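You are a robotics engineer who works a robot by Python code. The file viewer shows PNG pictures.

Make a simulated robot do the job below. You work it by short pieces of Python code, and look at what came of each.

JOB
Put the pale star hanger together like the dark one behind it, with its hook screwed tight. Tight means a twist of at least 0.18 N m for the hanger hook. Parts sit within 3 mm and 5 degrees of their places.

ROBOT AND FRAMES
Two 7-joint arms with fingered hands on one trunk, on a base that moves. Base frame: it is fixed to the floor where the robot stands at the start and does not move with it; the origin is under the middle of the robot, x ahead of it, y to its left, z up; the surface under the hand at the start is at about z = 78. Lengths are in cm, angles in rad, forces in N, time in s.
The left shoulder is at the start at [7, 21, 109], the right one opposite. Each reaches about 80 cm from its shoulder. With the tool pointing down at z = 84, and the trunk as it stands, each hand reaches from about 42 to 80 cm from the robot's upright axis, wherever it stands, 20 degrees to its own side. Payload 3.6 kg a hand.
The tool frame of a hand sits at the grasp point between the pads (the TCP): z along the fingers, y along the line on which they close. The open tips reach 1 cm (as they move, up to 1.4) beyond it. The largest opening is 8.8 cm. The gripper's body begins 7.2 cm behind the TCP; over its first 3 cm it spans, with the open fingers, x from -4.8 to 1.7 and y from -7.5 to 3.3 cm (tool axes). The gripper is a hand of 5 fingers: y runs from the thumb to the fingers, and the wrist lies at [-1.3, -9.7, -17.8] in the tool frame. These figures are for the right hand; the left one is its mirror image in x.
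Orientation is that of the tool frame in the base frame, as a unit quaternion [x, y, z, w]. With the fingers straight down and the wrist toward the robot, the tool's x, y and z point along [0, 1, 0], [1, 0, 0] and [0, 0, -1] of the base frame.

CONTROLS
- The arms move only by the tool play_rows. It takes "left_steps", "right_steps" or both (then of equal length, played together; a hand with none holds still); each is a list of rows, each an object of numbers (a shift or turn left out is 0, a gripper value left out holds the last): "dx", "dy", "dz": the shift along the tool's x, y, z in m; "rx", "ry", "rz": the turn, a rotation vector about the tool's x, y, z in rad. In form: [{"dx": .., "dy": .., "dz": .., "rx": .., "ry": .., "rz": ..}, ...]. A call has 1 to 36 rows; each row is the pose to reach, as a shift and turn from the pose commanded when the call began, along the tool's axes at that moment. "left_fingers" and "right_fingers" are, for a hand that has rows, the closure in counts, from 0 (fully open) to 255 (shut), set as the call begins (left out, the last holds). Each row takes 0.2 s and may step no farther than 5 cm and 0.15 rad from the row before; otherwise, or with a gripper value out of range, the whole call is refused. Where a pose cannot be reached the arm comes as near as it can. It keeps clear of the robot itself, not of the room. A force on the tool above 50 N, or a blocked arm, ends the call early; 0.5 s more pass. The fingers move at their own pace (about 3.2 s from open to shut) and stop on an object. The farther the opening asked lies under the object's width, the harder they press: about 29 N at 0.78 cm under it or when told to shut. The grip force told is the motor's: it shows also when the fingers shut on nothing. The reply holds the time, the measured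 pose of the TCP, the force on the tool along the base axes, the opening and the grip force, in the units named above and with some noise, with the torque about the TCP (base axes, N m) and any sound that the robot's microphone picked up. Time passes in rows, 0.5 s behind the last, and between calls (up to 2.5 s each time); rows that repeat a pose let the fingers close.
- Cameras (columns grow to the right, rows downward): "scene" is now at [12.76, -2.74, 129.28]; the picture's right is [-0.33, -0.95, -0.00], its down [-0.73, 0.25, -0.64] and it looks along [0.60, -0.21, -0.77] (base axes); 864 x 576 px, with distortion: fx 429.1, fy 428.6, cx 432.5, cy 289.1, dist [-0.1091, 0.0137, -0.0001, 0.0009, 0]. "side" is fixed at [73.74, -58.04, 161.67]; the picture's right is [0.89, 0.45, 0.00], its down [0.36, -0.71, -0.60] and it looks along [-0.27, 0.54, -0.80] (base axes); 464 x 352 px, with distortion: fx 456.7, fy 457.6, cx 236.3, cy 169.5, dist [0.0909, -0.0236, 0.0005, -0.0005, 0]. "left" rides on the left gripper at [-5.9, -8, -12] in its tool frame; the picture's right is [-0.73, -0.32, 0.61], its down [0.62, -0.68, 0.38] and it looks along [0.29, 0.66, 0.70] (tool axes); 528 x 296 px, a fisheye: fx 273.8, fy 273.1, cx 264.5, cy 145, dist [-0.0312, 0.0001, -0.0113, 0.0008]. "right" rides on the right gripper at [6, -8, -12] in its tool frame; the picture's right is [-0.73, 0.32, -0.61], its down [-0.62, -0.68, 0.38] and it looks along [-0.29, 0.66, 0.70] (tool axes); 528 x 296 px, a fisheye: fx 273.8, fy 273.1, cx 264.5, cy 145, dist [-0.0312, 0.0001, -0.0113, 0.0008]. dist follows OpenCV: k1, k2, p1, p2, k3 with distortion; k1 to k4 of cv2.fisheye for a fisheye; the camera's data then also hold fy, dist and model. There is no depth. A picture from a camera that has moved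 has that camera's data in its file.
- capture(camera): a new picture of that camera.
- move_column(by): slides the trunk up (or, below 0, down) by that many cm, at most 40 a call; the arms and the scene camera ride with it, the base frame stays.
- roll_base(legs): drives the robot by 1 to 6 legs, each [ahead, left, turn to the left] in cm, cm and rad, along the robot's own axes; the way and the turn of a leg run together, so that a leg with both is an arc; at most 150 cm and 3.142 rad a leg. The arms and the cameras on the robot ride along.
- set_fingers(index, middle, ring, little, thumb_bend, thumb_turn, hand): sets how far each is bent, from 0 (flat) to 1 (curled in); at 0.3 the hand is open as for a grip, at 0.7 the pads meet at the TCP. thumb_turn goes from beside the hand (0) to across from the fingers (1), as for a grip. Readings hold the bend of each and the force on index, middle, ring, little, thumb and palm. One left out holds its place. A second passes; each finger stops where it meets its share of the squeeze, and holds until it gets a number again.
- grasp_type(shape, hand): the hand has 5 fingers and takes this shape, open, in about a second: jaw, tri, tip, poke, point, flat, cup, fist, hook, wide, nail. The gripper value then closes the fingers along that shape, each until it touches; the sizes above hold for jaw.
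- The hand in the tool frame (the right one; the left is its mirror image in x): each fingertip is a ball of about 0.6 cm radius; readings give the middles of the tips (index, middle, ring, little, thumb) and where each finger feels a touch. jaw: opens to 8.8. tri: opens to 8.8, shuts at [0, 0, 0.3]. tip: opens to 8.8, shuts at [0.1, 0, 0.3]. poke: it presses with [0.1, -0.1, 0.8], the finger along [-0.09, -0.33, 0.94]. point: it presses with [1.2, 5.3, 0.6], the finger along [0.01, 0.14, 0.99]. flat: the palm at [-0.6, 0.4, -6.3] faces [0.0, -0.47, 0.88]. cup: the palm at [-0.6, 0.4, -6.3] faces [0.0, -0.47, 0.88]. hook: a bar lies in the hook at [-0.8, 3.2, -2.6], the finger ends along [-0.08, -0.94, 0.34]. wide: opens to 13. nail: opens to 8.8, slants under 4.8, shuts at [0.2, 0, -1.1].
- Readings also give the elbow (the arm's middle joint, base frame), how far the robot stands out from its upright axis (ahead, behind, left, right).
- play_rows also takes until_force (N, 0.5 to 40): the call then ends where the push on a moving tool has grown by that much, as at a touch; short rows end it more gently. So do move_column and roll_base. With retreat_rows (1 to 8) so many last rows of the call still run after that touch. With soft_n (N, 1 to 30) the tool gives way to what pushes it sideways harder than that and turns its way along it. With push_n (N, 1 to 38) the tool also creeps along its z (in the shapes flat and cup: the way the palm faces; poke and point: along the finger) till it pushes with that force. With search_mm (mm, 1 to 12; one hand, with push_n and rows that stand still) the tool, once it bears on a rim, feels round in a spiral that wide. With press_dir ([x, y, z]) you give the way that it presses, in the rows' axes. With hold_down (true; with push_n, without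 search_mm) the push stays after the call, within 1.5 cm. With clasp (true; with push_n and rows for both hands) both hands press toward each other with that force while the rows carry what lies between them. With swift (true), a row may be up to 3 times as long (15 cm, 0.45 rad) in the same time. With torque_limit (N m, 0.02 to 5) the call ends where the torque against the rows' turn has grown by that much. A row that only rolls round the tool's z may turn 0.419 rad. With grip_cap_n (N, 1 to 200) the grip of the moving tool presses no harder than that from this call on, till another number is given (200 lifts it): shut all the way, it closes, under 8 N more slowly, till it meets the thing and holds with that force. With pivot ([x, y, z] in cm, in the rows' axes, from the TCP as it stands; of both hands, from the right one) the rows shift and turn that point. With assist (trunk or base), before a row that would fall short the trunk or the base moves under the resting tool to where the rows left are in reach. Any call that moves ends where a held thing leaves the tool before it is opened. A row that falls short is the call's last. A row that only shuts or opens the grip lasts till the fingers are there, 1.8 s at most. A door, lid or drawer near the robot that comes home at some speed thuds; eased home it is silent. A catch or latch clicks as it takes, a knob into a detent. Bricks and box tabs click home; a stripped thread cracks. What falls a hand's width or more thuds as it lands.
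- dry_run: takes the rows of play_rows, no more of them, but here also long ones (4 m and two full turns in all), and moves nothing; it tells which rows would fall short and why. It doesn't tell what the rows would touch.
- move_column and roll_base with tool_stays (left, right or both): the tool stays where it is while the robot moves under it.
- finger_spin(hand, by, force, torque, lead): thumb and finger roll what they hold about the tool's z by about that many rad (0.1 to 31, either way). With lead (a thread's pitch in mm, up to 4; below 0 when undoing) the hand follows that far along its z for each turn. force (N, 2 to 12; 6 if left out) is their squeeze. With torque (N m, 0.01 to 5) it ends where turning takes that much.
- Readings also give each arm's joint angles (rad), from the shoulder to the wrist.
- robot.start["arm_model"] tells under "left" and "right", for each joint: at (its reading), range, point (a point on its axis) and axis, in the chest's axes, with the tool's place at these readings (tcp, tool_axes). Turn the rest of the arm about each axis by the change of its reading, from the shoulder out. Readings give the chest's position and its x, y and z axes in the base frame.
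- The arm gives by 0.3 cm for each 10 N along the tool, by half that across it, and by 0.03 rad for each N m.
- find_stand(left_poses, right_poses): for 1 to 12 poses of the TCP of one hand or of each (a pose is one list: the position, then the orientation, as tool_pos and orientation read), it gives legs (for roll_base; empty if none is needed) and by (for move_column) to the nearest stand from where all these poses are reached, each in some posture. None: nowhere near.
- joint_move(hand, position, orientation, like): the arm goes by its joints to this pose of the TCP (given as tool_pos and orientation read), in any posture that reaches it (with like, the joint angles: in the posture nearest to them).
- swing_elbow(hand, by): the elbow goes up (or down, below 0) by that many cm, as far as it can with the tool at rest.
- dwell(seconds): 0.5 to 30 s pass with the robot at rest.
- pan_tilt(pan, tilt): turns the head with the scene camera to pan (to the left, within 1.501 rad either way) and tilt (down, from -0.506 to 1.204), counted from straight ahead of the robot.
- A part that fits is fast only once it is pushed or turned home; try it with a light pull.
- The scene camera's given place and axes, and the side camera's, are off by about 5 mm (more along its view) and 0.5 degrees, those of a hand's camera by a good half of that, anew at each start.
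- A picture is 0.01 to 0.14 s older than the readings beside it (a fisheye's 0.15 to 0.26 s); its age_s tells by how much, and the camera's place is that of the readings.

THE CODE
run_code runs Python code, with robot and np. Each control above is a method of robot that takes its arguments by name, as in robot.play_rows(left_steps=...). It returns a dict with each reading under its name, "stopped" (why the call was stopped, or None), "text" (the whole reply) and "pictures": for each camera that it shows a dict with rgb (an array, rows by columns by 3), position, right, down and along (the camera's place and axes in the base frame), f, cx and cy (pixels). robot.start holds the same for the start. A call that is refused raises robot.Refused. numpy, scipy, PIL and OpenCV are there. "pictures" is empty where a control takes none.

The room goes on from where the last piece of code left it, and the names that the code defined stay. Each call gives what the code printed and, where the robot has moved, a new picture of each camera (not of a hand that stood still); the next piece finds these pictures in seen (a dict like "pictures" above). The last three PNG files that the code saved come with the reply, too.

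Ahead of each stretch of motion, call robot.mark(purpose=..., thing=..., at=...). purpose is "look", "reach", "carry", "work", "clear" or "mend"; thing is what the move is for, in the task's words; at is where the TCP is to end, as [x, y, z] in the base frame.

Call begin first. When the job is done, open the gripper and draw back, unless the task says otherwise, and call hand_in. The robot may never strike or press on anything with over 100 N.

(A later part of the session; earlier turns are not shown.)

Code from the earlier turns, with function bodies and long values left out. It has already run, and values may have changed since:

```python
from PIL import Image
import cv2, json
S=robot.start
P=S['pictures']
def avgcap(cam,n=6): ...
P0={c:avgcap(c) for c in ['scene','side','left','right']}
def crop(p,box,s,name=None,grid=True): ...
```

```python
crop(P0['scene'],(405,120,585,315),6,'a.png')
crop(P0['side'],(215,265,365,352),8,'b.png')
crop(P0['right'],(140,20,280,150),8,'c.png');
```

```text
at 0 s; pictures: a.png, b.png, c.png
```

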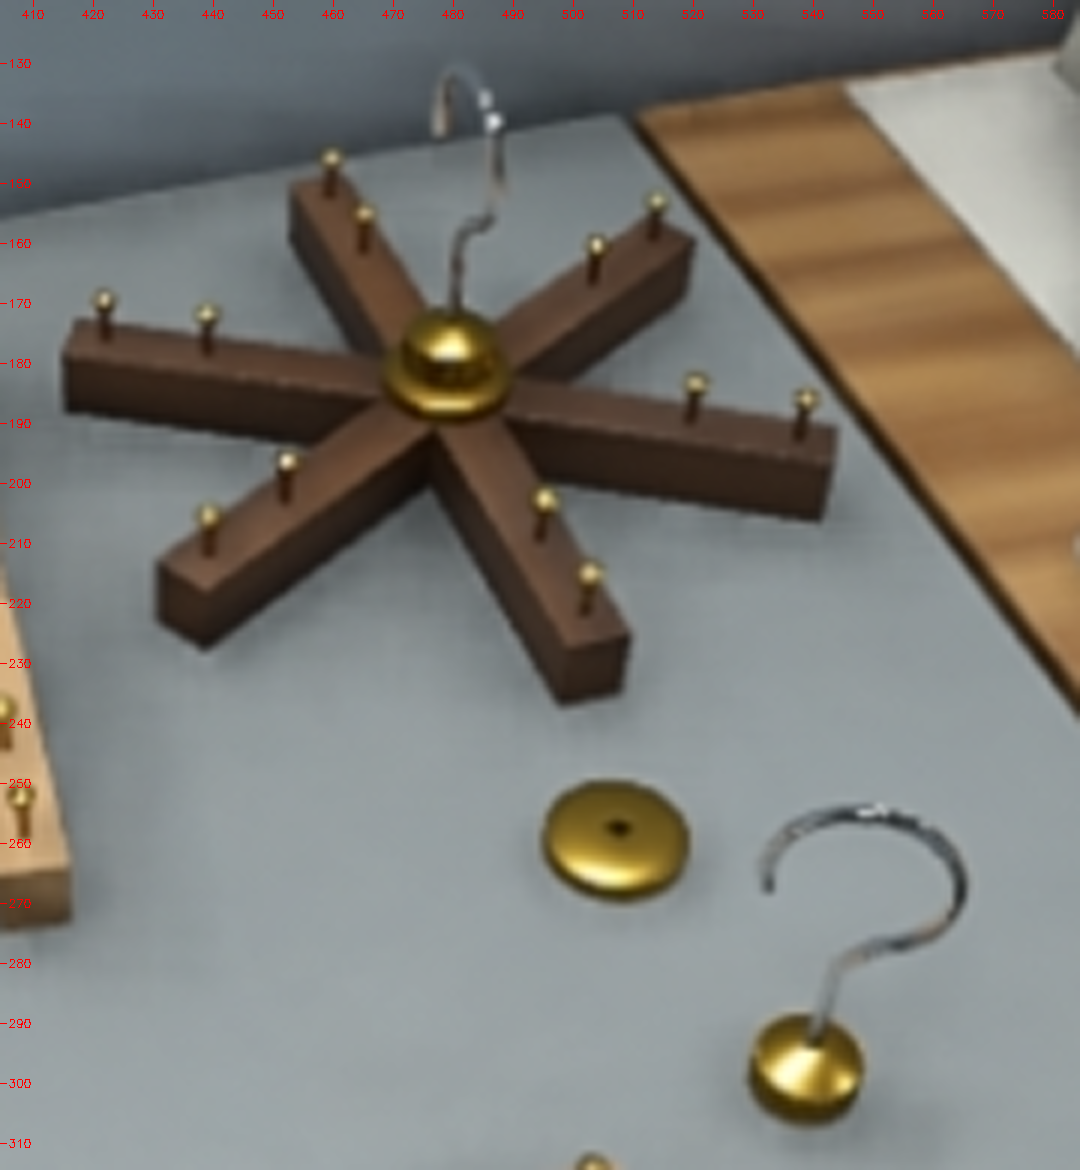

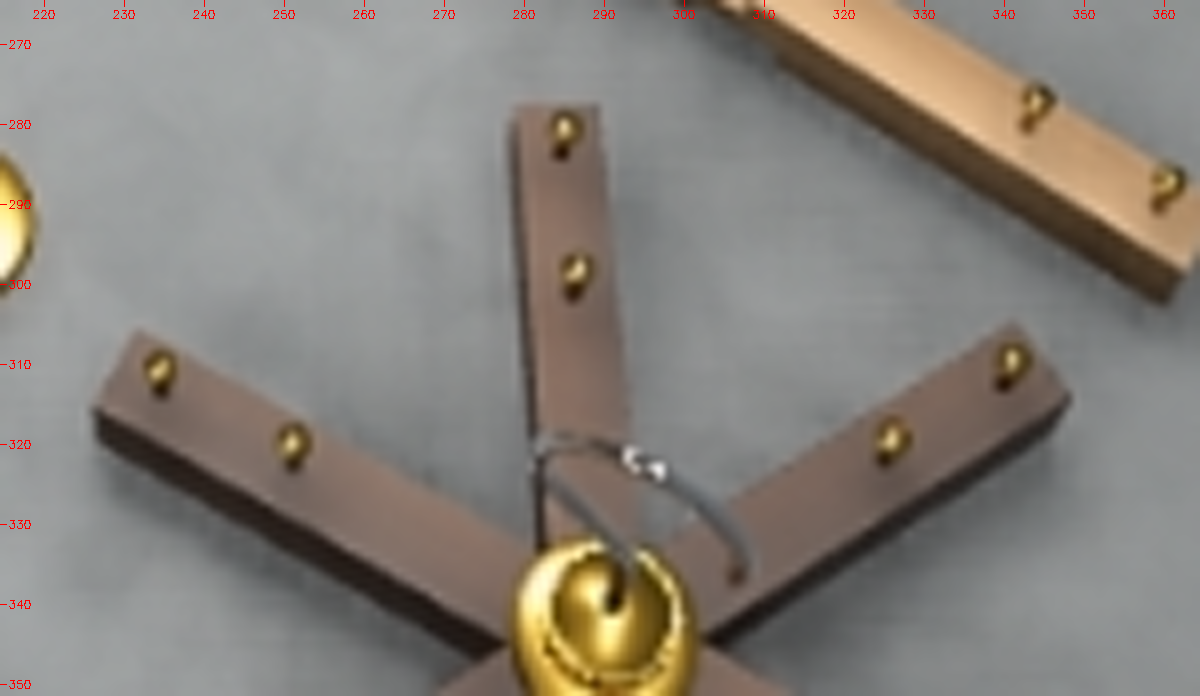

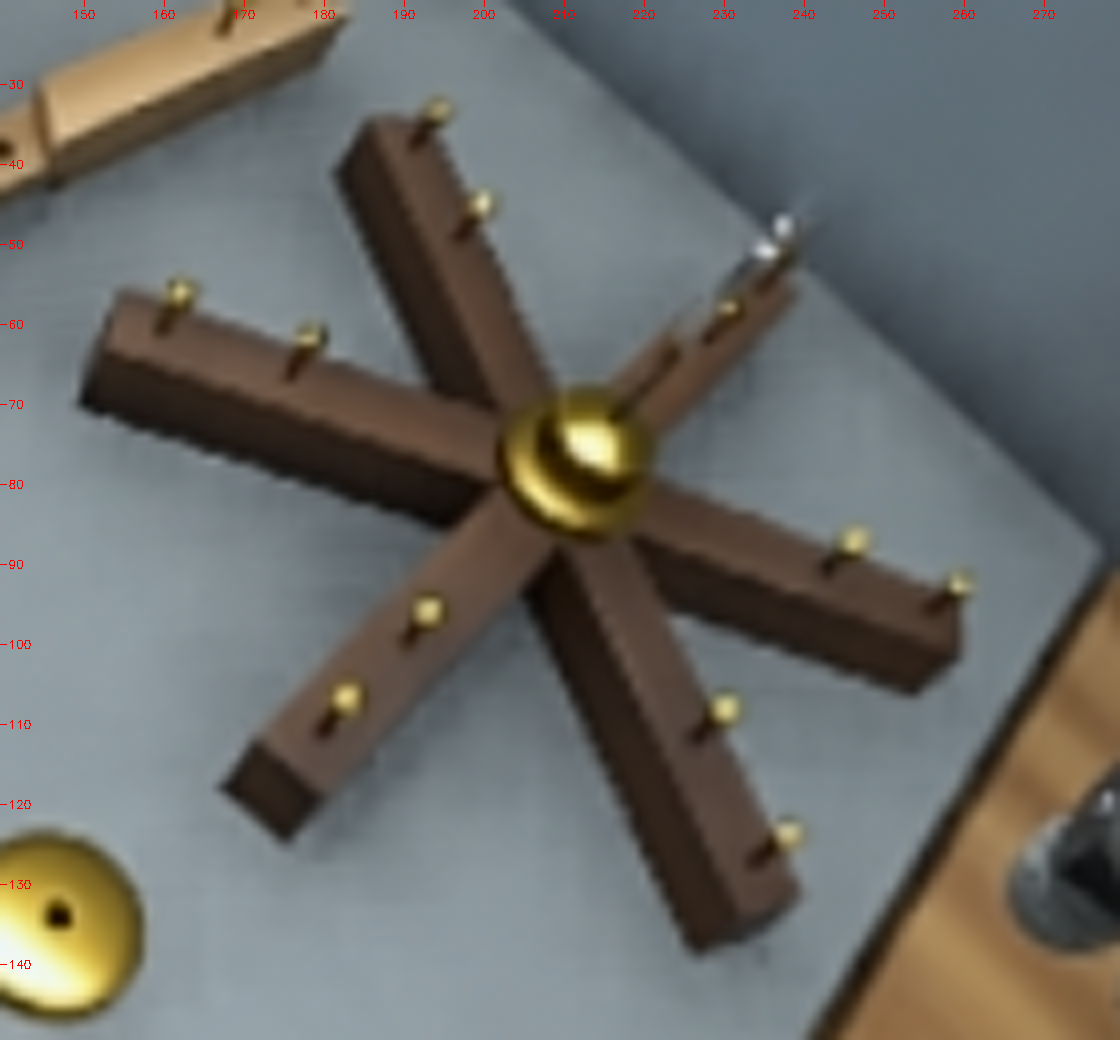

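```python
from scipy.spatial.transform import Rotation as Rot
from scipy.optimize import least_squares
np.set_printoptions(precision=3,suppress=True,linewidth=160)
def camR(p):
    M=np.array([p['right'],p['down'],p['along']]).T
    u,_,vt=np.linalg.svd(M); return u@vt
def proj(p,X,corr=None):
    X=np.atleast_2d(np.array(X,float)); R=camR(p); t=np.array(p['position'],float)
    if corr is not None:
        t=t+R@corr[:3]; R=R@Rot.from_rotvec(corr[3:6]).as_matrix()
    c=(X-t)@R
    x=c[:,0]/c[:,2]; y=c[:,1]/c[:,2]; d=p['dist']
    if p['model']=='fisheye':
        r=np.hypot(c[:,0],c[:,1]); th=np.arctan2(r,c[:,2]); td=th*(1+d[0]*th**2+d[1]*th**4+d[2]*th**6+d[3]*th**8)
        xd=c[:,0]*td/np.maximum(r,1e-9); yd=c[:,1]*td/np.maximum(r,1e-9)
    else:
        r2=x*x+y*y; k=1+d[0]*r2+d[1]*r2**2+d[4]*r2**3
        xd=x*k+2*d[2]*x*y+d[3]*(r2+2*x*x); yd=y*k+d[2]*(r2+2*y*y)+2*d[3]*x*y
    return np.c_[p['f']*xd+p['cx'],p['fy']*yd+p['cy']]
def ray(p,uv,corr=None):
    K=np.array([[p['f'],0,p['cx']],[0,p['fy'],p['cy']],[0,0,1.]]); pts=np.array(uv,float).reshape(1,1,2)
    if p['model']=='fisheye': n=cv2.fisheye.undistortPoints(pts,K,np.array(p['dist'],float))
    else: n=cv2.undistortPointsIter(pts,K,np.array(p['dist'],float),None,None,(3,50,1e-9))
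    R=camR(p); t=np.array(p['position'],float)
    if corr is not None:
        t=t+R@corr[:3]; R=R@Rot.from_rotvec(corr[3:6]).as_matrix()
    v=R@np.r_[n.ravel(),1]; return t,v/np.linalg.norm(v)
def onz(p,uv,z,corr=None):
    t,v=ray(p,uv,corr); return t+v*(z-t[2])/v[2]
obs=[]
def add(cam,x0,y0,s,d):
    for k,(X,Y) in d.items(): obs.append((cam,k,np.array([x0+X/s-.5,y0+Y/s-.5])))
add('scene',330,300,7,dict(A1=(115,400),A2=(292,353),A3=(1056,150),A4=(1216,106),st=(684,250),sb=(685,338),Alf=(55,409),Arn=(1282,172),Arnb=(1267,236)))
add('side',140,145,7,dict(A1=(600,76),A2=(547,146),A3=(288,509),A4=(223,596),st=(424,318),sb=(430,372),Arn=(178,640),Arf=(236,668),Alf=(646,92),cap=(480,1029),hk=(174,902),hktip=(222,785)))
add('right',0,0,6,dict(A2=(20,446),A3=(319,826),A4=(411,921),st=(147,628),sb=(158,684),Arf=(473,955),Arn=(420,1010),Arnb=(425,1040),cap=(884,806),hk=(725,1068),hktip=(729,915),
   B1=(592,320),B2=(679,275),B3=(1020,119),B4=(1082,95),Bh=(842,232),C1=(357,98),C2=(440,56),Ch=(608,7),Bnr=(571,396),Bnrb=(562,444),Bnl=(534,353),Bnlb=(526,400)))
add('scene',305,155,8,dict(B1=(828,780),B2=(803,664),B3=(707,210),B4=(688,124),Bh=(758,499),C1=(188,940),C2=(173,814),C3=(119,333),C4=(109,242),Ch=(156,607),Bnl=(789,885),Bnr=(893,875),Bnlb=(799,964),Bnrb=(897,950)))
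add('side',240,170,8,dict(B1=(171,455),B2=(283,521),B3=(837,861),B4=(967,942),Bh=(540,727),C1=(373,96),C2=(484,150),C3=(1021,415),C4=(1149,480),Ch=(736,305),Bnr=(110,487),Bnrb=(109,530)))
add('left',320,0,5,dict(B1=(832,727),B2=(760,622),B3=(452,257),B4=(394,199),Bh=(606,460),C1=(447,1063),C2=(385,947),C3=(126,528),C4=(78,459),Ch=(263,734),Bnl=(823,812),Bnr=(879,767),Bnlb=(815,838),
   W1=(540,127),W2=(630,104),SW1=(787,315),SW2=(801,230),S2=(989,196),E2=(979,42)))
add('scene',405,120,6,dict(W1=(104,300),W2=(207,315),SW1=(209,516),SW2=(287,462),S1=(590,574),S2=(545,500),E1=(806,399),E2=(696,384),NE1=(657,202),NE2=(597,245),N2=(366,214),cap=(619,828),hk=(815,1040),hktip=(768,888)))
add('right',140,20,8,dict(W1=(439,111),W2=(481,204),SW1=(180,294),SW2=(309,338),S1=(346,697),S2=(428,610),E1=(789,833),E2=(725,709),NE1=(958,584),NE2=(855,541),N2=(729,309)))
add('side',215,265,8,dict(W1=(1013,359),W2=(892,438),SW1=(566,128),SW2=(576,270),S1=(160,369),S2=(293,440)))
cams=['scene','side','left','right']; names=sorted({o[1] for o in obs})
def tri(rs):
    A=np.zeros((3,3));b=np.zeros(3)
    for t,v in rs:
        M=np.eye(3)-np.outer(v,v);A+=M;b+=M@t
    return np.linalg.solve(A,b)
X0=np.array([tri([ray(P0[c],uv) for c,k,uv in obs if k==n]) for n in names])
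sig={'scene':[.35,.35,.6,.006,.006,.006],'side':[.35,.35,.6,.006,.006,.006],'left':[.2,.2,.35,.004,.004,.004],'right':[.2,.2,.35,.004,.004,.004]}
pegs=[i for i,n in enumerate(names) if n[-1] in '1234']
def res(x):
    C=x[:24].reshape(4,6);X=x[24:].reshape(-1,3);r=[]
    for c,k,uv in obs: r+=list((proj(P0[c],X[names.index(k)],C[cams.index(c)])[0]-uv)/0.3)
    for i,c in enumerate(cams): r+=list(C[i]/sig[c])
    r+=list((X[pegs,2]-X[pegs,2].mean())/0.03)
    return np.array(r)
sol=least_squares(res,np.r_[np.zeros(24),X0.ravel()],loss='soft_l1')
CC=dict(zip(cams,sol.x[:24].reshape(4,6)));W=dict(zip(names,sol.x[24:].reshape(-1,3)))
print(CC); print(np.std(sol.fun[:2*len(obs)])*.3)
for n,x0 in zip(names,X0): print(n,W[n],x0)
for b in 'ABC':
    c=np.mean([W[b+i] for i in '1234'],0); d=W[b+'4']-W[b+'1']; d2=W[b+'3']-W[b+'2']
    print(b,c,np.degrees(np.arctan2(d[1],d[0])),np.degrees(np.arctan2(d2[1],d2[0])),np.linalg.norm(d),np.linalg.norm(d2))
```

```text
{'scene': array([ 0.03 , -0.367,  0.313, -0.007, -0.001,  0.005]), 'side': array([ 0.561, -0.218,  0.174, -0.003, -0.   , -0.001]), 'left': array([ 0.054,  0.203,  0.197, -0.001, -0.005,  0.001]), 'right': array([ 0.149,  0.101, -0.185, -0.005, -0.   ,  0.004])}
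0.14444270475791038
A1 [42.791 -1.4   81.906] [42.437 -1.538 82.077]
A2 [42.688 -4.698 81.915] [42.442 -4.886 82.186]
A3 [ 42.24  -19.665  81.906] [ 42.065 -19.814  82.216]
A4 [ 42.139 -22.98   81.919] [ 41.959 -23.114  82.311]
Alf [43.896 -0.241 80.384] [43.511 -0.401 80.621]
Arf [ 43.034 -24.217  80.29 ] [ 42.872 -24.52   81.157]
Arn [ 41.118 -24.147  80.461] [ 40.962 -24.269  80.837]
Arnb [ 41.117 -24.175  78.187] [ 41.142 -24.178  78.421]
B1 [ 57.691 -14.275  81.925] [ 57.428 -14.431  82.351]
B2 [ 60.928 -14.744  81.919] [ 60.643 -14.885  82.342]
B3 [ 75.767 -16.954  81.905] [ 75.402 -17.044  82.33 ]
B4 [ 79.012 -17.442  81.911] [ 78.616 -17.526  82.361]
Bh [ 68.378 -15.85   79.712] [ 68.047 -15.972  80.171]
Bnl [ 56.633 -13.124  80.451] [ 56.478 -13.205  80.843]
Bnlb [ 56.672 -13.175  78.195] [ 56.496 -13.251  78.627]
Bnr [ 56.356 -15.088  80.456] [ 56.116 -15.237  80.845]
Bnrb [ 56.396 -15.08   78.178] [ 56.105 -15.2    78.585]
C1 [57.836 -1.862 81.911] [57.574 -2.049 82.21 ]
C2 [61.126 -2.175 81.912] [60.845 -2.356 82.234]
C3 [76.053 -3.568 81.915] [75.72  -3.774 82.293]
C4 [79.377 -3.883 81.914] [79.033 -4.09  82.292]
Ch [68.582 -2.87  80.54 ] [68.242 -3.044 80.926]
E1 [ 65.78  -41.257  81.91 ] [ 65.116 -40.749  82.895]
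E2 [ 67.488 -38.439  81.912] [ 66.974 -38.059  82.784]
N2 [ 78.9   -32.356  81.918] [ 78.01  -31.96   82.886]
NE1 [ 76.544 -41.646  81.913] [ 75.55  -41.025  83.036]
NE2 [ 75.013 -38.736  81.913] [ 74.156 -38.226  82.932]
S1 [ 60.667 -31.668  81.91 ] [ 60.401 -31.691  82.334]
S2 [ 63.953 -31.777  81.918] [ 63.675 -31.807  82.423]
SW1 [ 66.44  -22.52   81.909] [ 66.135 -22.603  82.358]
SW2 [ 67.962 -25.451  81.913] [ 67.642 -25.507  82.388]
W1 [ 77.25  -22.958  81.925] [ 76.855 -23.011  82.431]
W2 [ 75.482 -25.756  81.919] [ 75.098 -25.787  82.434]
cap [ 54.08  -29.798  78.898] [ 53.847 -29.853  79.361]
hk [ 45.145 -30.753  79.884] [ 44.983 -30.828  80.323]
hktip [ 46.275 -29.07   84.878] [ 46.085 -29.152  85.273]
sb [ 42.424 -12.135  78.871] [ 42.219 -12.306  79.218]
st [ 42.463 -12.207  81.856] [ 42.237 -12.371  82.173]
A [ 42.465 -12.186  81.912] -91.73100144126889 -91.71457215975138 21.59061506483996 14.974317300348869
B [ 68.349 -15.854  81.915] -8.448784272866988 -8.473239106277221 21.554580024691692 15.002723611196608
C [68.598 -2.872 81.913] -5.360220903790983 -5.333428908953875 21.63526979650755 14.99188903565414
at 0 s; pictures: none, as the robot has not moved
```

```python
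def ortho(p,corr,c,half,z,s=60):
    n=int(2*half*s); g=(np.arange(n)+.5)/s-half
    U,V=np.meshgrid(g,g)   # up = +x, right = -y
    X=np.c_[c[0]-V.ravel(),c[1]-U.ravel(),np.full(U.size,z)]
    uv=proj(p,X,corr).astype(np.float32)
    im=cv2.remap(p['rgb'],uv[:,0].reshape(n,n),uv[:,1].reshape(n,n),cv2.INTER_CUBIC)
    for i in range(-int(half),int(half)+1):
        for j in range(-int(half),int(half)+1):
            cv2.circle(im,(int((i+half)*s),int((j+half)*s)),1,(255,0,0),-1)
    return im
rows=[]
for c,z in [((42.465,-12.186),80.47),((68.35,-15.854),80.47),((54.08,-29.8),78.4)]:
    rows.append(np.hstack([ortho(P0[k],CC[k],c,3,z) for k in ['scene','side','right']]))
Image.fromarray(np.vstack(rows)).save('a.png')
# hook plane
hk=W['hk'].copy(); d=W['hktip']-hk; print(np.degrees(np.arctan2(d[1],d[0])),np.hypot(*d[:2]))
def plane(p,corr,o,ex,ey,hx,hy,s=60):
    nx,ny=int(2*hx*s),int(2*hy*s)
    U,V=np.meshgrid((np.arange(nx)+.5)/s-hx,(np.arange(ny)+.5)/s-hy)
    X=np.array(o)+U.reshape(-1,1)*np.array(ex)-V.reshape(-1,1)*np.array(ey)
    uv=proj(p,X,corr).astype(np.float32)
    im=cv2.remap(p['rgb'],uv[:,0].reshape(ny,nx),uv[:,1].reshape(ny,nx),cv2.INTER_CUBIC)
    for i in range(-int(hx),int(hx)+1):
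        for j in range(-int(hy),int(hy)+1):
            cv2.circle(im,(int((i+hx)*s),int((j+hy)*s)),2 if (i or j) else 4,(255,0,0),-1)
    return im
e=np.r_[d[:2]/np.hypot(*d[:2]),0]
Image.fromarray(np.hstack([plane(P0[k],CC[k],[hk[0],hk[1],83],e,[0,0,1],3,6,70) for k in ['scene','side','right']])).save('b.png')
for uv in [(303,403),(636,311),(275,181),(510,139)]: print(onz(P0['scene'],uv,78.07,CC['scene']))
```

```text
56.134326442397956 2.027343129424701
[40.224  5.504 78.07 ]
[ 38.306 -43.94   78.07 ]
[89.203  4.064 78.07 ]
[ 86.996 -46.454  78.07 ]
at 0 s; pictures: a.png, b.png
```

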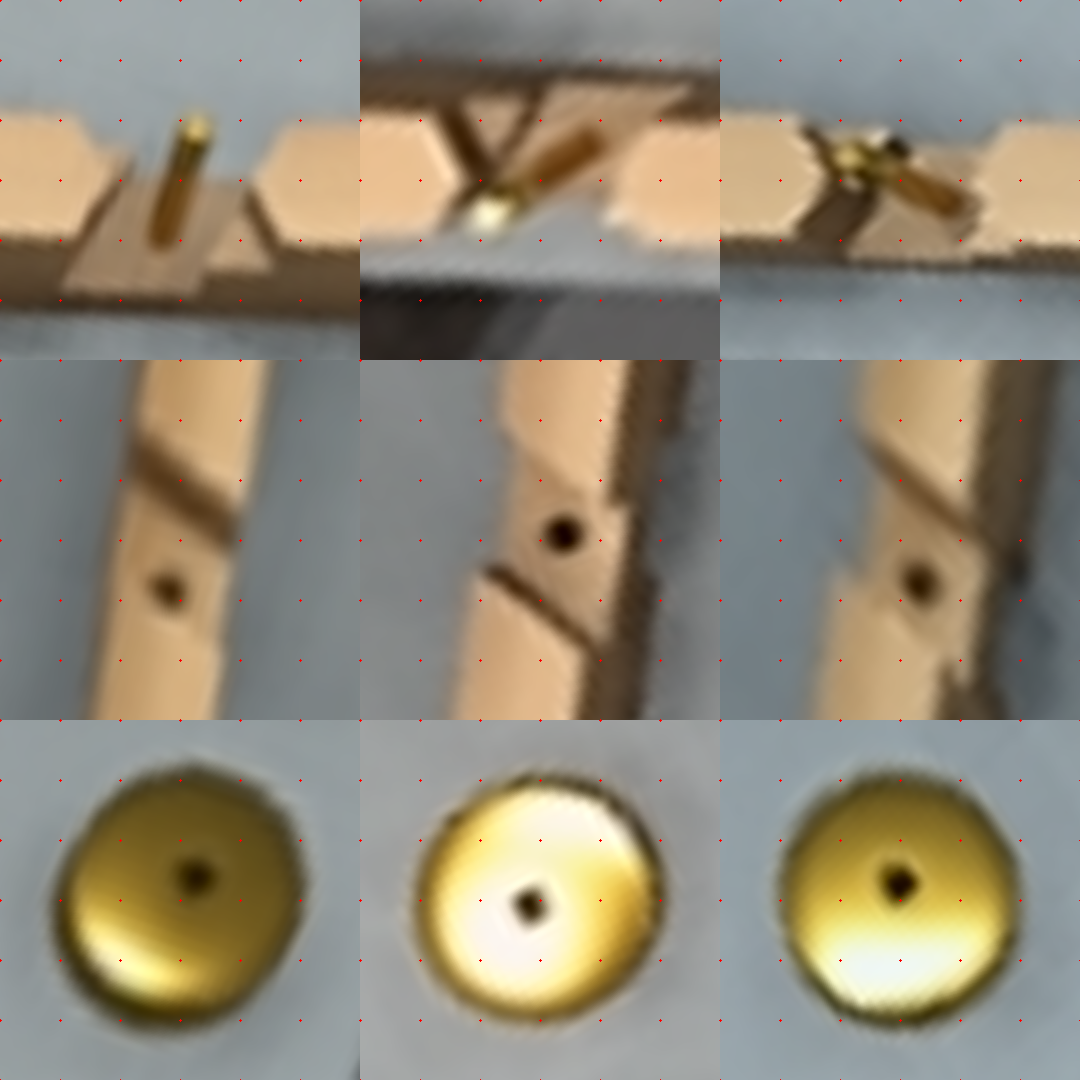

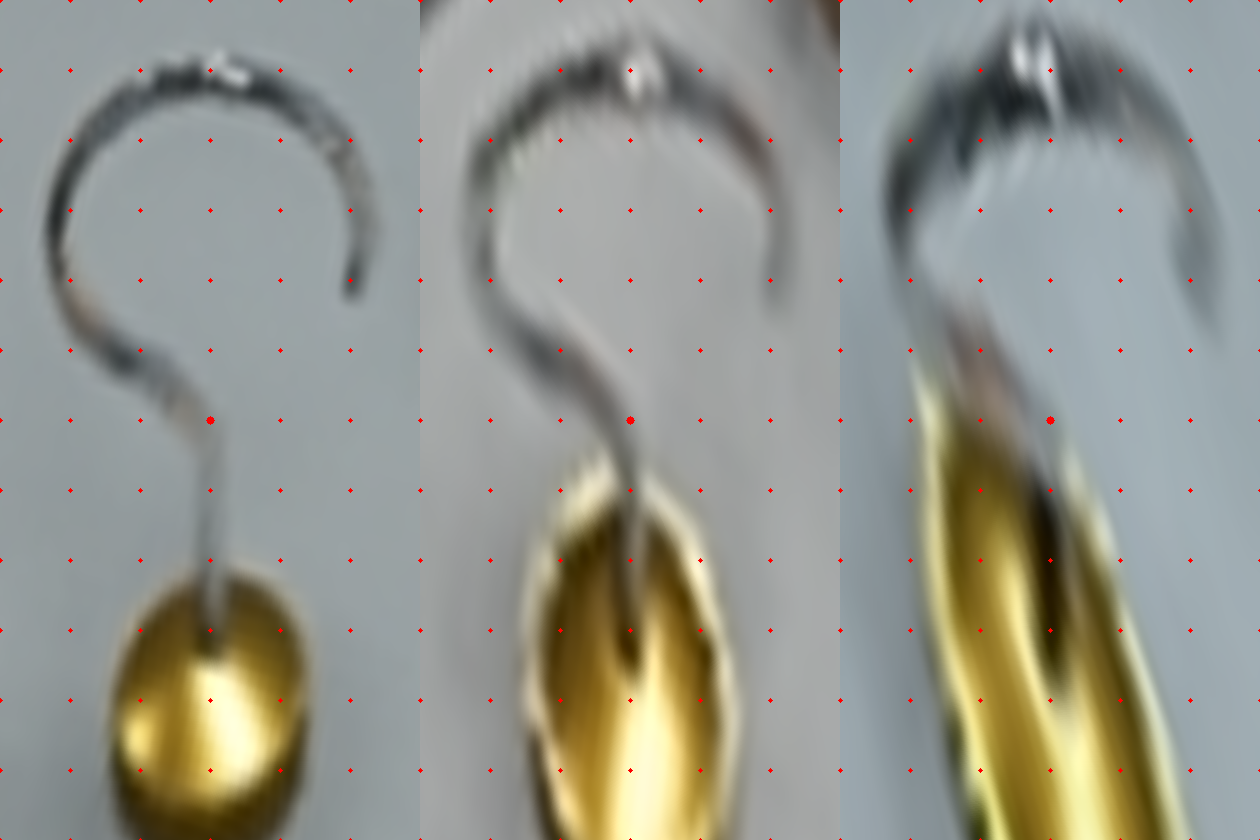

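```python
from scipy.spatial.transform import Slerp
from scipy.interpolate import PchipInterpolator
last=dict(robot.start)
def Rdown(a_deg):
    a=np.radians(a_deg); y=np.array([np.cos(a),np.sin(a),0]); z=np.array([0,0,-1.]); return Rot.from_matrix(np.c_[np.cross(y,z),y,z])
def pose(h,r=None):
    r=r or last; return np.array(r[h+'_tool_pos'],float),Rot.from_quat(r[h+'_orientation'])
cmd={h:pose(h) for h in ['left','right']}
def torows(h,poses):
    p0,R0=cmd[h]; rows=[]
    for p,R in poses:
        d=R0.inv().apply(p-p0)/100; rv=(R0.inv()*R).as_rotvec()
        rows.append(dict(zip(['dx','dy','dz','rx','ry','rz'],map(float,np.r_[d,rv]))))
    return rows
def path(h,wps,n=None,vs=3.5,vr=0.12,start=None):
    st=start or cmd[h]
    ps=np.array([st[0]]+[np.array(w[0],float) for w in wps]); Rs=Rot.concatenate([st[1]]+[w[1] for w in wps])
    seg=[max(np.linalg.norm(ps[i+1]-ps[i])/vs,(Rs[i].inv()*Rs[i+1]).magnitude()/vr,1e-3) for i in range(len(ps)-1)]
    T=np.r_[0,np.cumsum(seg)]; f=PchipInterpolator(T,ps); sl=Slerp(T,Rs)
    n=n or max(2,int(np.ceil(T[-1]*1.2))+1)
    u=np.arange(1,n+1)/n; e=0.5*u+0.5*(3*u**2-2*u**3)
    return [(f(t),sl(min(t,T[-1]))) for t in e*T[-1]]
def show(r,hs=('left','right')):
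    print('t',r['time'],'stopped',r['stopped'])
    for h in hs:
        p,R=pose(h,r); M=R.as_matrix()
        print(h,p,'yaw %.2f'%np.degrees(np.arctan2(M[1,1],M[0,1])),'z',M[:,2],'F',r[h+'_contact_force'],'M',r[h+'_moment'],'w',r[h+'_width'],'g',r[h+'_gripper_force'],'ff',r[h+'_finger forces'])
    for l in r['text'].split('\n'):
        if not l.startswith(('left_','right_','time','trunk','robot x','stands','chest','head')): print('  >',l)
def play(L=None,Rr=None,lf=None,rf=None,quiet=False,**kw):
    global last
    a={}
    if L is not None: a['left_steps']=torows('left',L)
    if Rr is not None: a['right_steps']=torows('right',Rr)
    if lf is not None: a['left_fingers']=int(lf)
    if rf is not None: a['right_fingers']=int(rf)
    r=robot.play_rows(**a,**kw); last=r
    for h,Q in (('left',L),('right',Rr)):
        if Q is not None:
            cmd[h]=(np.array(Q[-1][0]),Q[-1][1]) if (r['stopped'] is None and 'push_n' not in kw and 'soft_n' not in kw) else pose(h,r)
    if not quiet: show(r,[h for h,Q in (('left',L),('right',Rr)) if Q is not None])
    return r
def dry(h,poses):
    r=robot.dry_run(**{h+'_steps':torows(h,poses)}); print(r['text'] if isinstance(r,dict) else r); return r
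def cnt(w): return int(round(255*(1-w/8.8)))
def u2(a): return np.array([np.cos(np.radians(a)),np.sin(np.radians(a)),0])
Z=np.array([0,0,1.])
ZT=78.07
Ac=np.array([42.465,-12.186,0]); Bc=np.array([68.35,-15.854,0]); Cc=np.array([68.598,-2.872,0])
aA=88.28; aB=-8.46; aC=-5.35
gB=Bc+4.4*u2(aB)+79.9*Z; pB=Ac+4.4*u2(aA-120)+79.9*Z
dry('right',[(gB+8*Z,Rdown(aB+90)),(gB,Rdown(aB+90)),(gB+6*Z,Rdown(aB+90)),(pB+6*Z,Rdown(aA-30)),(pB,Rdown(aA-30))])
gC=Cc+4.4*u2(aC)+79.9*Z; pC=Ac+4.4*u2(aA-60)+79.9*Z
dry('left',[(gC+8*Z,Rdown(aC-90)),(gC,Rdown(aC-90)),(gC+6*Z,Rdown(aC-90)),(pC+6*Z,Rdown(aA-150)),(pC,Rdown(aA-150))]);
```

```text
right hand would fall short: row 1, 2, 3, 4 (row 1: joint 6 at its end (1 is at the shoulder); short by 5.4 cm and 0.175 rad; another posture of the arm reaches the last pose; with assist the robot looks for a place from which the rows are in reach)
right fingertips at the last pose, as now bent (base frame): [[48.2, -10.0, 79.8], [49.5, -10.7, 79.7], [50.7, -11.4, 80.0], [51.7, -12.3, 81.6], [43.4, -18.7, 79.9]]
left hand would fall short: row 1, 2, 3, 4 (row 1: the arm is stretched; short by 6.6 cm and 0.524 rad; another posture of the arm reaches the last pose; with assist the robot looks for a place from which the rows are in reach)
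left fingertips at the last pose, as now bent (base frame): [[48.2, -14.6, 79.8], [49.5, -14.0, 79.7], [50.7, -13.4, 80.0], [51.8, -12.6, 81.6], [44.0, -5.7, 79.9]]
at 0 s; pictures: scene, side
```

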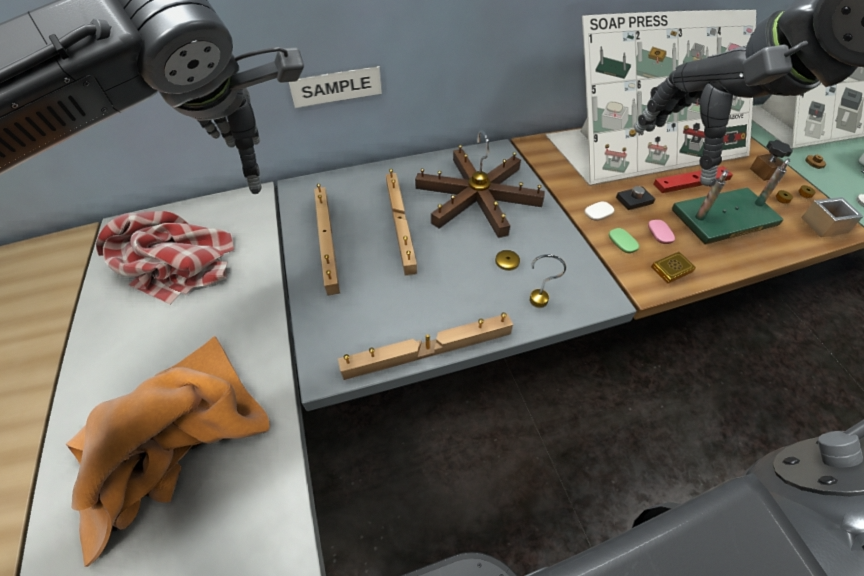

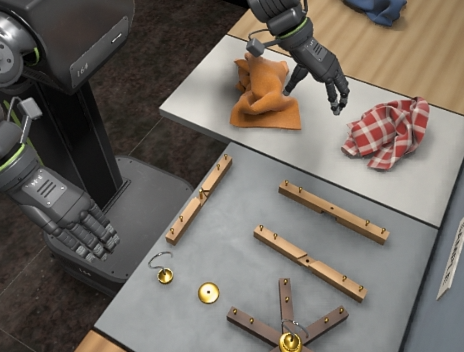

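```python
AM=robot.start['arm_model']
def rodr(a,t):
    K=np.array([[0,-a[2],a[1]],[a[2],0,-a[0]],[-a[1],a[0],0]]); return np.eye(3)+np.sin(t)*K+(1-np.cos(t))*K@K
AMn={h:dict(at=np.array(m['at']),rng=np.array(m['range']),pt=np.array(m['point']),ax=np.array([np.array(a)/np.linalg.norm(a) for a in m['axis']]),tcp=np.array(m['tcp']),T=np.array(m['tool_axes']).T) for h,m in AM.items()}
chest0=np.array(robot.start['chest position']); chestR=np.array(robot.start['chest axes']).T
def fk(h,q,ch=None,full=False):
    ch=chest0 if ch is None else ch
    m=AMn[h]; R=chestR.copy(); t=np.array(ch,float); pts=[];axs=[]
    for i in range(7):
        pts.append(R@m['pt'][i]+t); axs.append(R@m['ax'][i])
        Q=rodr(m['ax'][i],q[i]-m['at'][i]); t=t+R@(m['pt'][i]-Q@m['pt'][i]); R=R@Q
    p=R@m['tcp']+t; M=R@m['T']
    return (p,M,np.array(pts),np.array(axs)) if full else (p,M)
def ik(h,p,R,q0,ch=None,it=80,mg=0.03,cen=0.0):
    m=AMn[h]; q=np.array(q0,float); Rm=R.as_matrix(); lo=m['rng'][:,0]+mg; hi=m['rng'][:,1]-mg
    for k in range(it):
        pp,M,pts,axs=fk(h,q,ch,True)
        e=np.r_[(p-pp)/30,Rot.from_matrix(Rm@M.T).as_rotvec()]
        if np.linalg.norm(e)<3e-4: break
        J=np.r_[np.cross(axs,pp-pts).T/30,axs.T]
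        w=np.ones(7)
        for _ in range(3):
            Jw=J*w; dq=w*(Jw.T@np.linalg.solve(Jw@Jw.T+1e-3*np.eye(6),e))
            bad=((q<=lo+1e-6)&(dq<0))|((q>=hi-1e-6)&(dq>0))
            if not bad.any(): break
            w[bad]=0
        dq*=min(1,0.3/max(np.abs(dq).max(),1e-9)); q=np.clip(q+dq,lo,hi)
    return q,np.linalg.norm(e[:3])*30,np.linalg.norm(e[3:])
for h in AM:
    print(h,fk(h,last[h+'_joint angles'])[0],last[h+'_tool_pos'])
    pt=AMn[h]['pt']; print(np.linalg.norm(pt[3]-pt[1]),np.linalg.norm(pt[5]-pt[3]))
rng=np.random.default_rng(0)
def reach(h,p,R,ch=None,n=6):
    for i in range(n):
        q0=np.array([1.3,0.9,-1.0,1.4,1.2,-0.8,0.6])+ (rng.normal(size=7)*0.6 if i else 0)
        q,e,er=ik(h,p,R,q0,ch)
        if e<0.1 and er<0.005: return q
    return None
def tilt(R,axis,deg): return Rot.from_rotvec(np.radians(deg)*np.array(axis))*R
for dx in [0,4,8]:
  ch=chest0+[dx,0,0]
  for s in [4.4,-6]:
    for t in [0,15,25]:
        o=[]
        for h,c,a,a2,sg in [('right',Bc,aB,aA-120,90),('left',Cc,aC,aA-60,-90),('right',Cc,aC,aA-60,90)]:
            for cc,aa in [(c,a),(Ac,a2)]:
                q=reach(h,cc+s*u2(aa)+79.9*Z,tilt(Rdown(aa+sg),u2(aa-90),t),ch)
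                o.append('--' if q is None else '%.2f/%.2f'%(q[3],q[5]))
        print(dx,s,t,o)
```

```text
left [ 58.278   3.118 101.944] [58.45, 3.08, 101.86]
30.817029383118676 29.26844888271328
right [ 40.115 -38.414 105.757] [40.41, -38.45, 105.61]
30.81242931026374 29.26809525746423
0 4.4 0 ['--', '2.01/-0.89', '--', '1.71/-1.01', '--', '1.56/-1.38']
0 4.4 15 ['--', '2.16/-0.91', '--', '1.81/-1.14', '--', '1.76/-1.19']
0 4.4 25 ['0.49/-0.97', '2.24/-0.98', '--', '1.85/-1.25', '--', '1.87/-1.03']
0 -6 0 ['0.89/-1.25', '2.34/-0.97', '--', '1.90/-1.16', '0.75/-1.18', '1.98/-1.35']
0 -6 15 ['1.24/-0.99', '2.45/-1.15', '0.93/-1.01', '1.94/-1.36', '1.14/-0.93', '2.13/-1.10']
0 -6 25 ['1.41/-0.80', '--', '1.15/-0.82', '1.94/-1.35', '1.32/-0.76', '2.21/-0.91']
4 4.4 0 ['--', '2.16/-0.88', '--', '1.87/-1.07', '--', '1.76/-1.37']
4 4.4 15 ['0.69/-1.09', '2.31/-0.94', '--', '1.94/-1.24', '0.48/-1.02', '1.94/-1.14']
4 4.4 25 ['0.98/-0.89', '2.38/-1.03', '0.46/-0.92', '1.97/-1.35', '0.86/-0.82', '2.03/-0.97']
4 -6 0 ['1.20/-1.19', '2.47/-1.01', '0.87/-1.22', '2.01/-1.25', '1.11/-1.12', '2.14/-1.29']
4 -6 15 ['1.48/-0.94', '--', '1.23/-0.96', '2.03/-1.33', '1.39/-0.90', '2.28/-1.03']
4 -6 25 ['1.62/-0.77', '--', '1.40/-0.79', '2.03/-1.33', '1.53/-0.76', '2.34/-0.83']
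8 4.4 0 ['0.60/-1.31', '2.31/-0.87', '--', '2.00/-1.14', '0.32/-1.25', '1.93/-1.32']
8 4.4 15 ['1.07/-1.03', '2.44/-0.97', '0.66/-1.04', '2.06/-1.33', '0.97/-0.96', '2.10/-1.09']
8 4.4 25 ['1.27/-0.84', '--', '0.96/-0.85', '2.07/-1.36', '1.18/-0.78', '2.18/-0.91']
8 -6 0 ['1.44/-1.14', '--', '1.18/-1.16', '2.11/-1.34', '1.36/-1.08', '2.29/-1.23']
8 -6 15 ['1.68/-0.90', '--', '1.46/-0.93', '2.11/-1.33', '1.60/-0.88', '2.41/-0.96']
8 -6 25 ['1.80/-0.75', '--', '1.60/-0.78', '2.09/-1.33', '1.72/-0.79', '2.47/-0.75']
at 0 s; pictures: none, as the robot has not moved
```

```python
for dx in [-8,0,5,9]:
  for dz in [-8,0,10,20]:
    ch=chest0+[dx,0,dz]
    s=''
    for a in range(-180,181,15):
        q=reach('right',Ac+90*Z,Rdown(a),ch,n=4)
        s+=('#' if q is not None else '.')+('|' if a==0 else '')
    print(dx,dz,s)
print(robot.find_stand(right_poses=[list(map(float,np.r_[p,R.as_quat()])) for p,R in [(gB,Rdown(aB+90)),(pB,Rdown(aA-30)),(gC,Rdown(aC+90)),(pC,Rdown(aA+30))]]))
print(robot.find_stand(right_poses=[list(map(float,np.r_[p,R.as_quat()])) for p,R in [(gB,Rdown(aB+90)),(pB,Rdown(aA-30))]],left_poses=[list(map(float,np.r_[p,R.as_quat()])) for p,R in [(gC,Rdown(aC-90)),(pC,Rdown(aA-150))]]))
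for uv in [(160,107),(227,35)]: print(onz(P0['side'],uv,78.07,CC['side']))
print(onz(P0['side'],(190,185),25,CC['side']))
crop(P0['right'],(190,70,400,296),5,'a.png');crop(P0['side'],(0,0,464,352),3,'b.png',False);crop(P0['scene'],(620,40,800,200),6,'c.png');
```

```text
-8 -8 .......######|########....
-8 0 ......#######|#########...
-8 10 ......#######|##########..
-8 20 .....########|##########..
0 -8 ......#######|#########...
0 0 .....########|###########.
0 10 #..#...######|############
0 20 ###.....#####|############
5 -8 .....######..|..########..
5 0 ##.#..#####..|...#########
5 10 ##.##....####|.###########
5 20 ##........###|############
9 -8 .....#####...|....#######.
9 0 ###.#.###....|....########
9 10 ##....#......|...#########
9 20 #.##.......##|############
{'stopped': None, 'text': 'legs: [[22.5, 15.0, 0.0]]\nby: 0.0', 'legs': [[22.5, 15.0, 0.0]], 'by': 0.0, 'pictures': {}}
{'stopped': None, 'text': 'legs: [[37.5, -7.5, 0.0]]\nby: 20.0', 'legs': [[37.5, -7.5, 0.0]], 'by': 20.0, 'pictures': {}}
[19.204  7.651 78.07 ]
[20.843 41.277 78.07 ]
[15.52  20.467 25.   ]
at 0 s; pictures: scene, side, a.png, b.png, c.png
```

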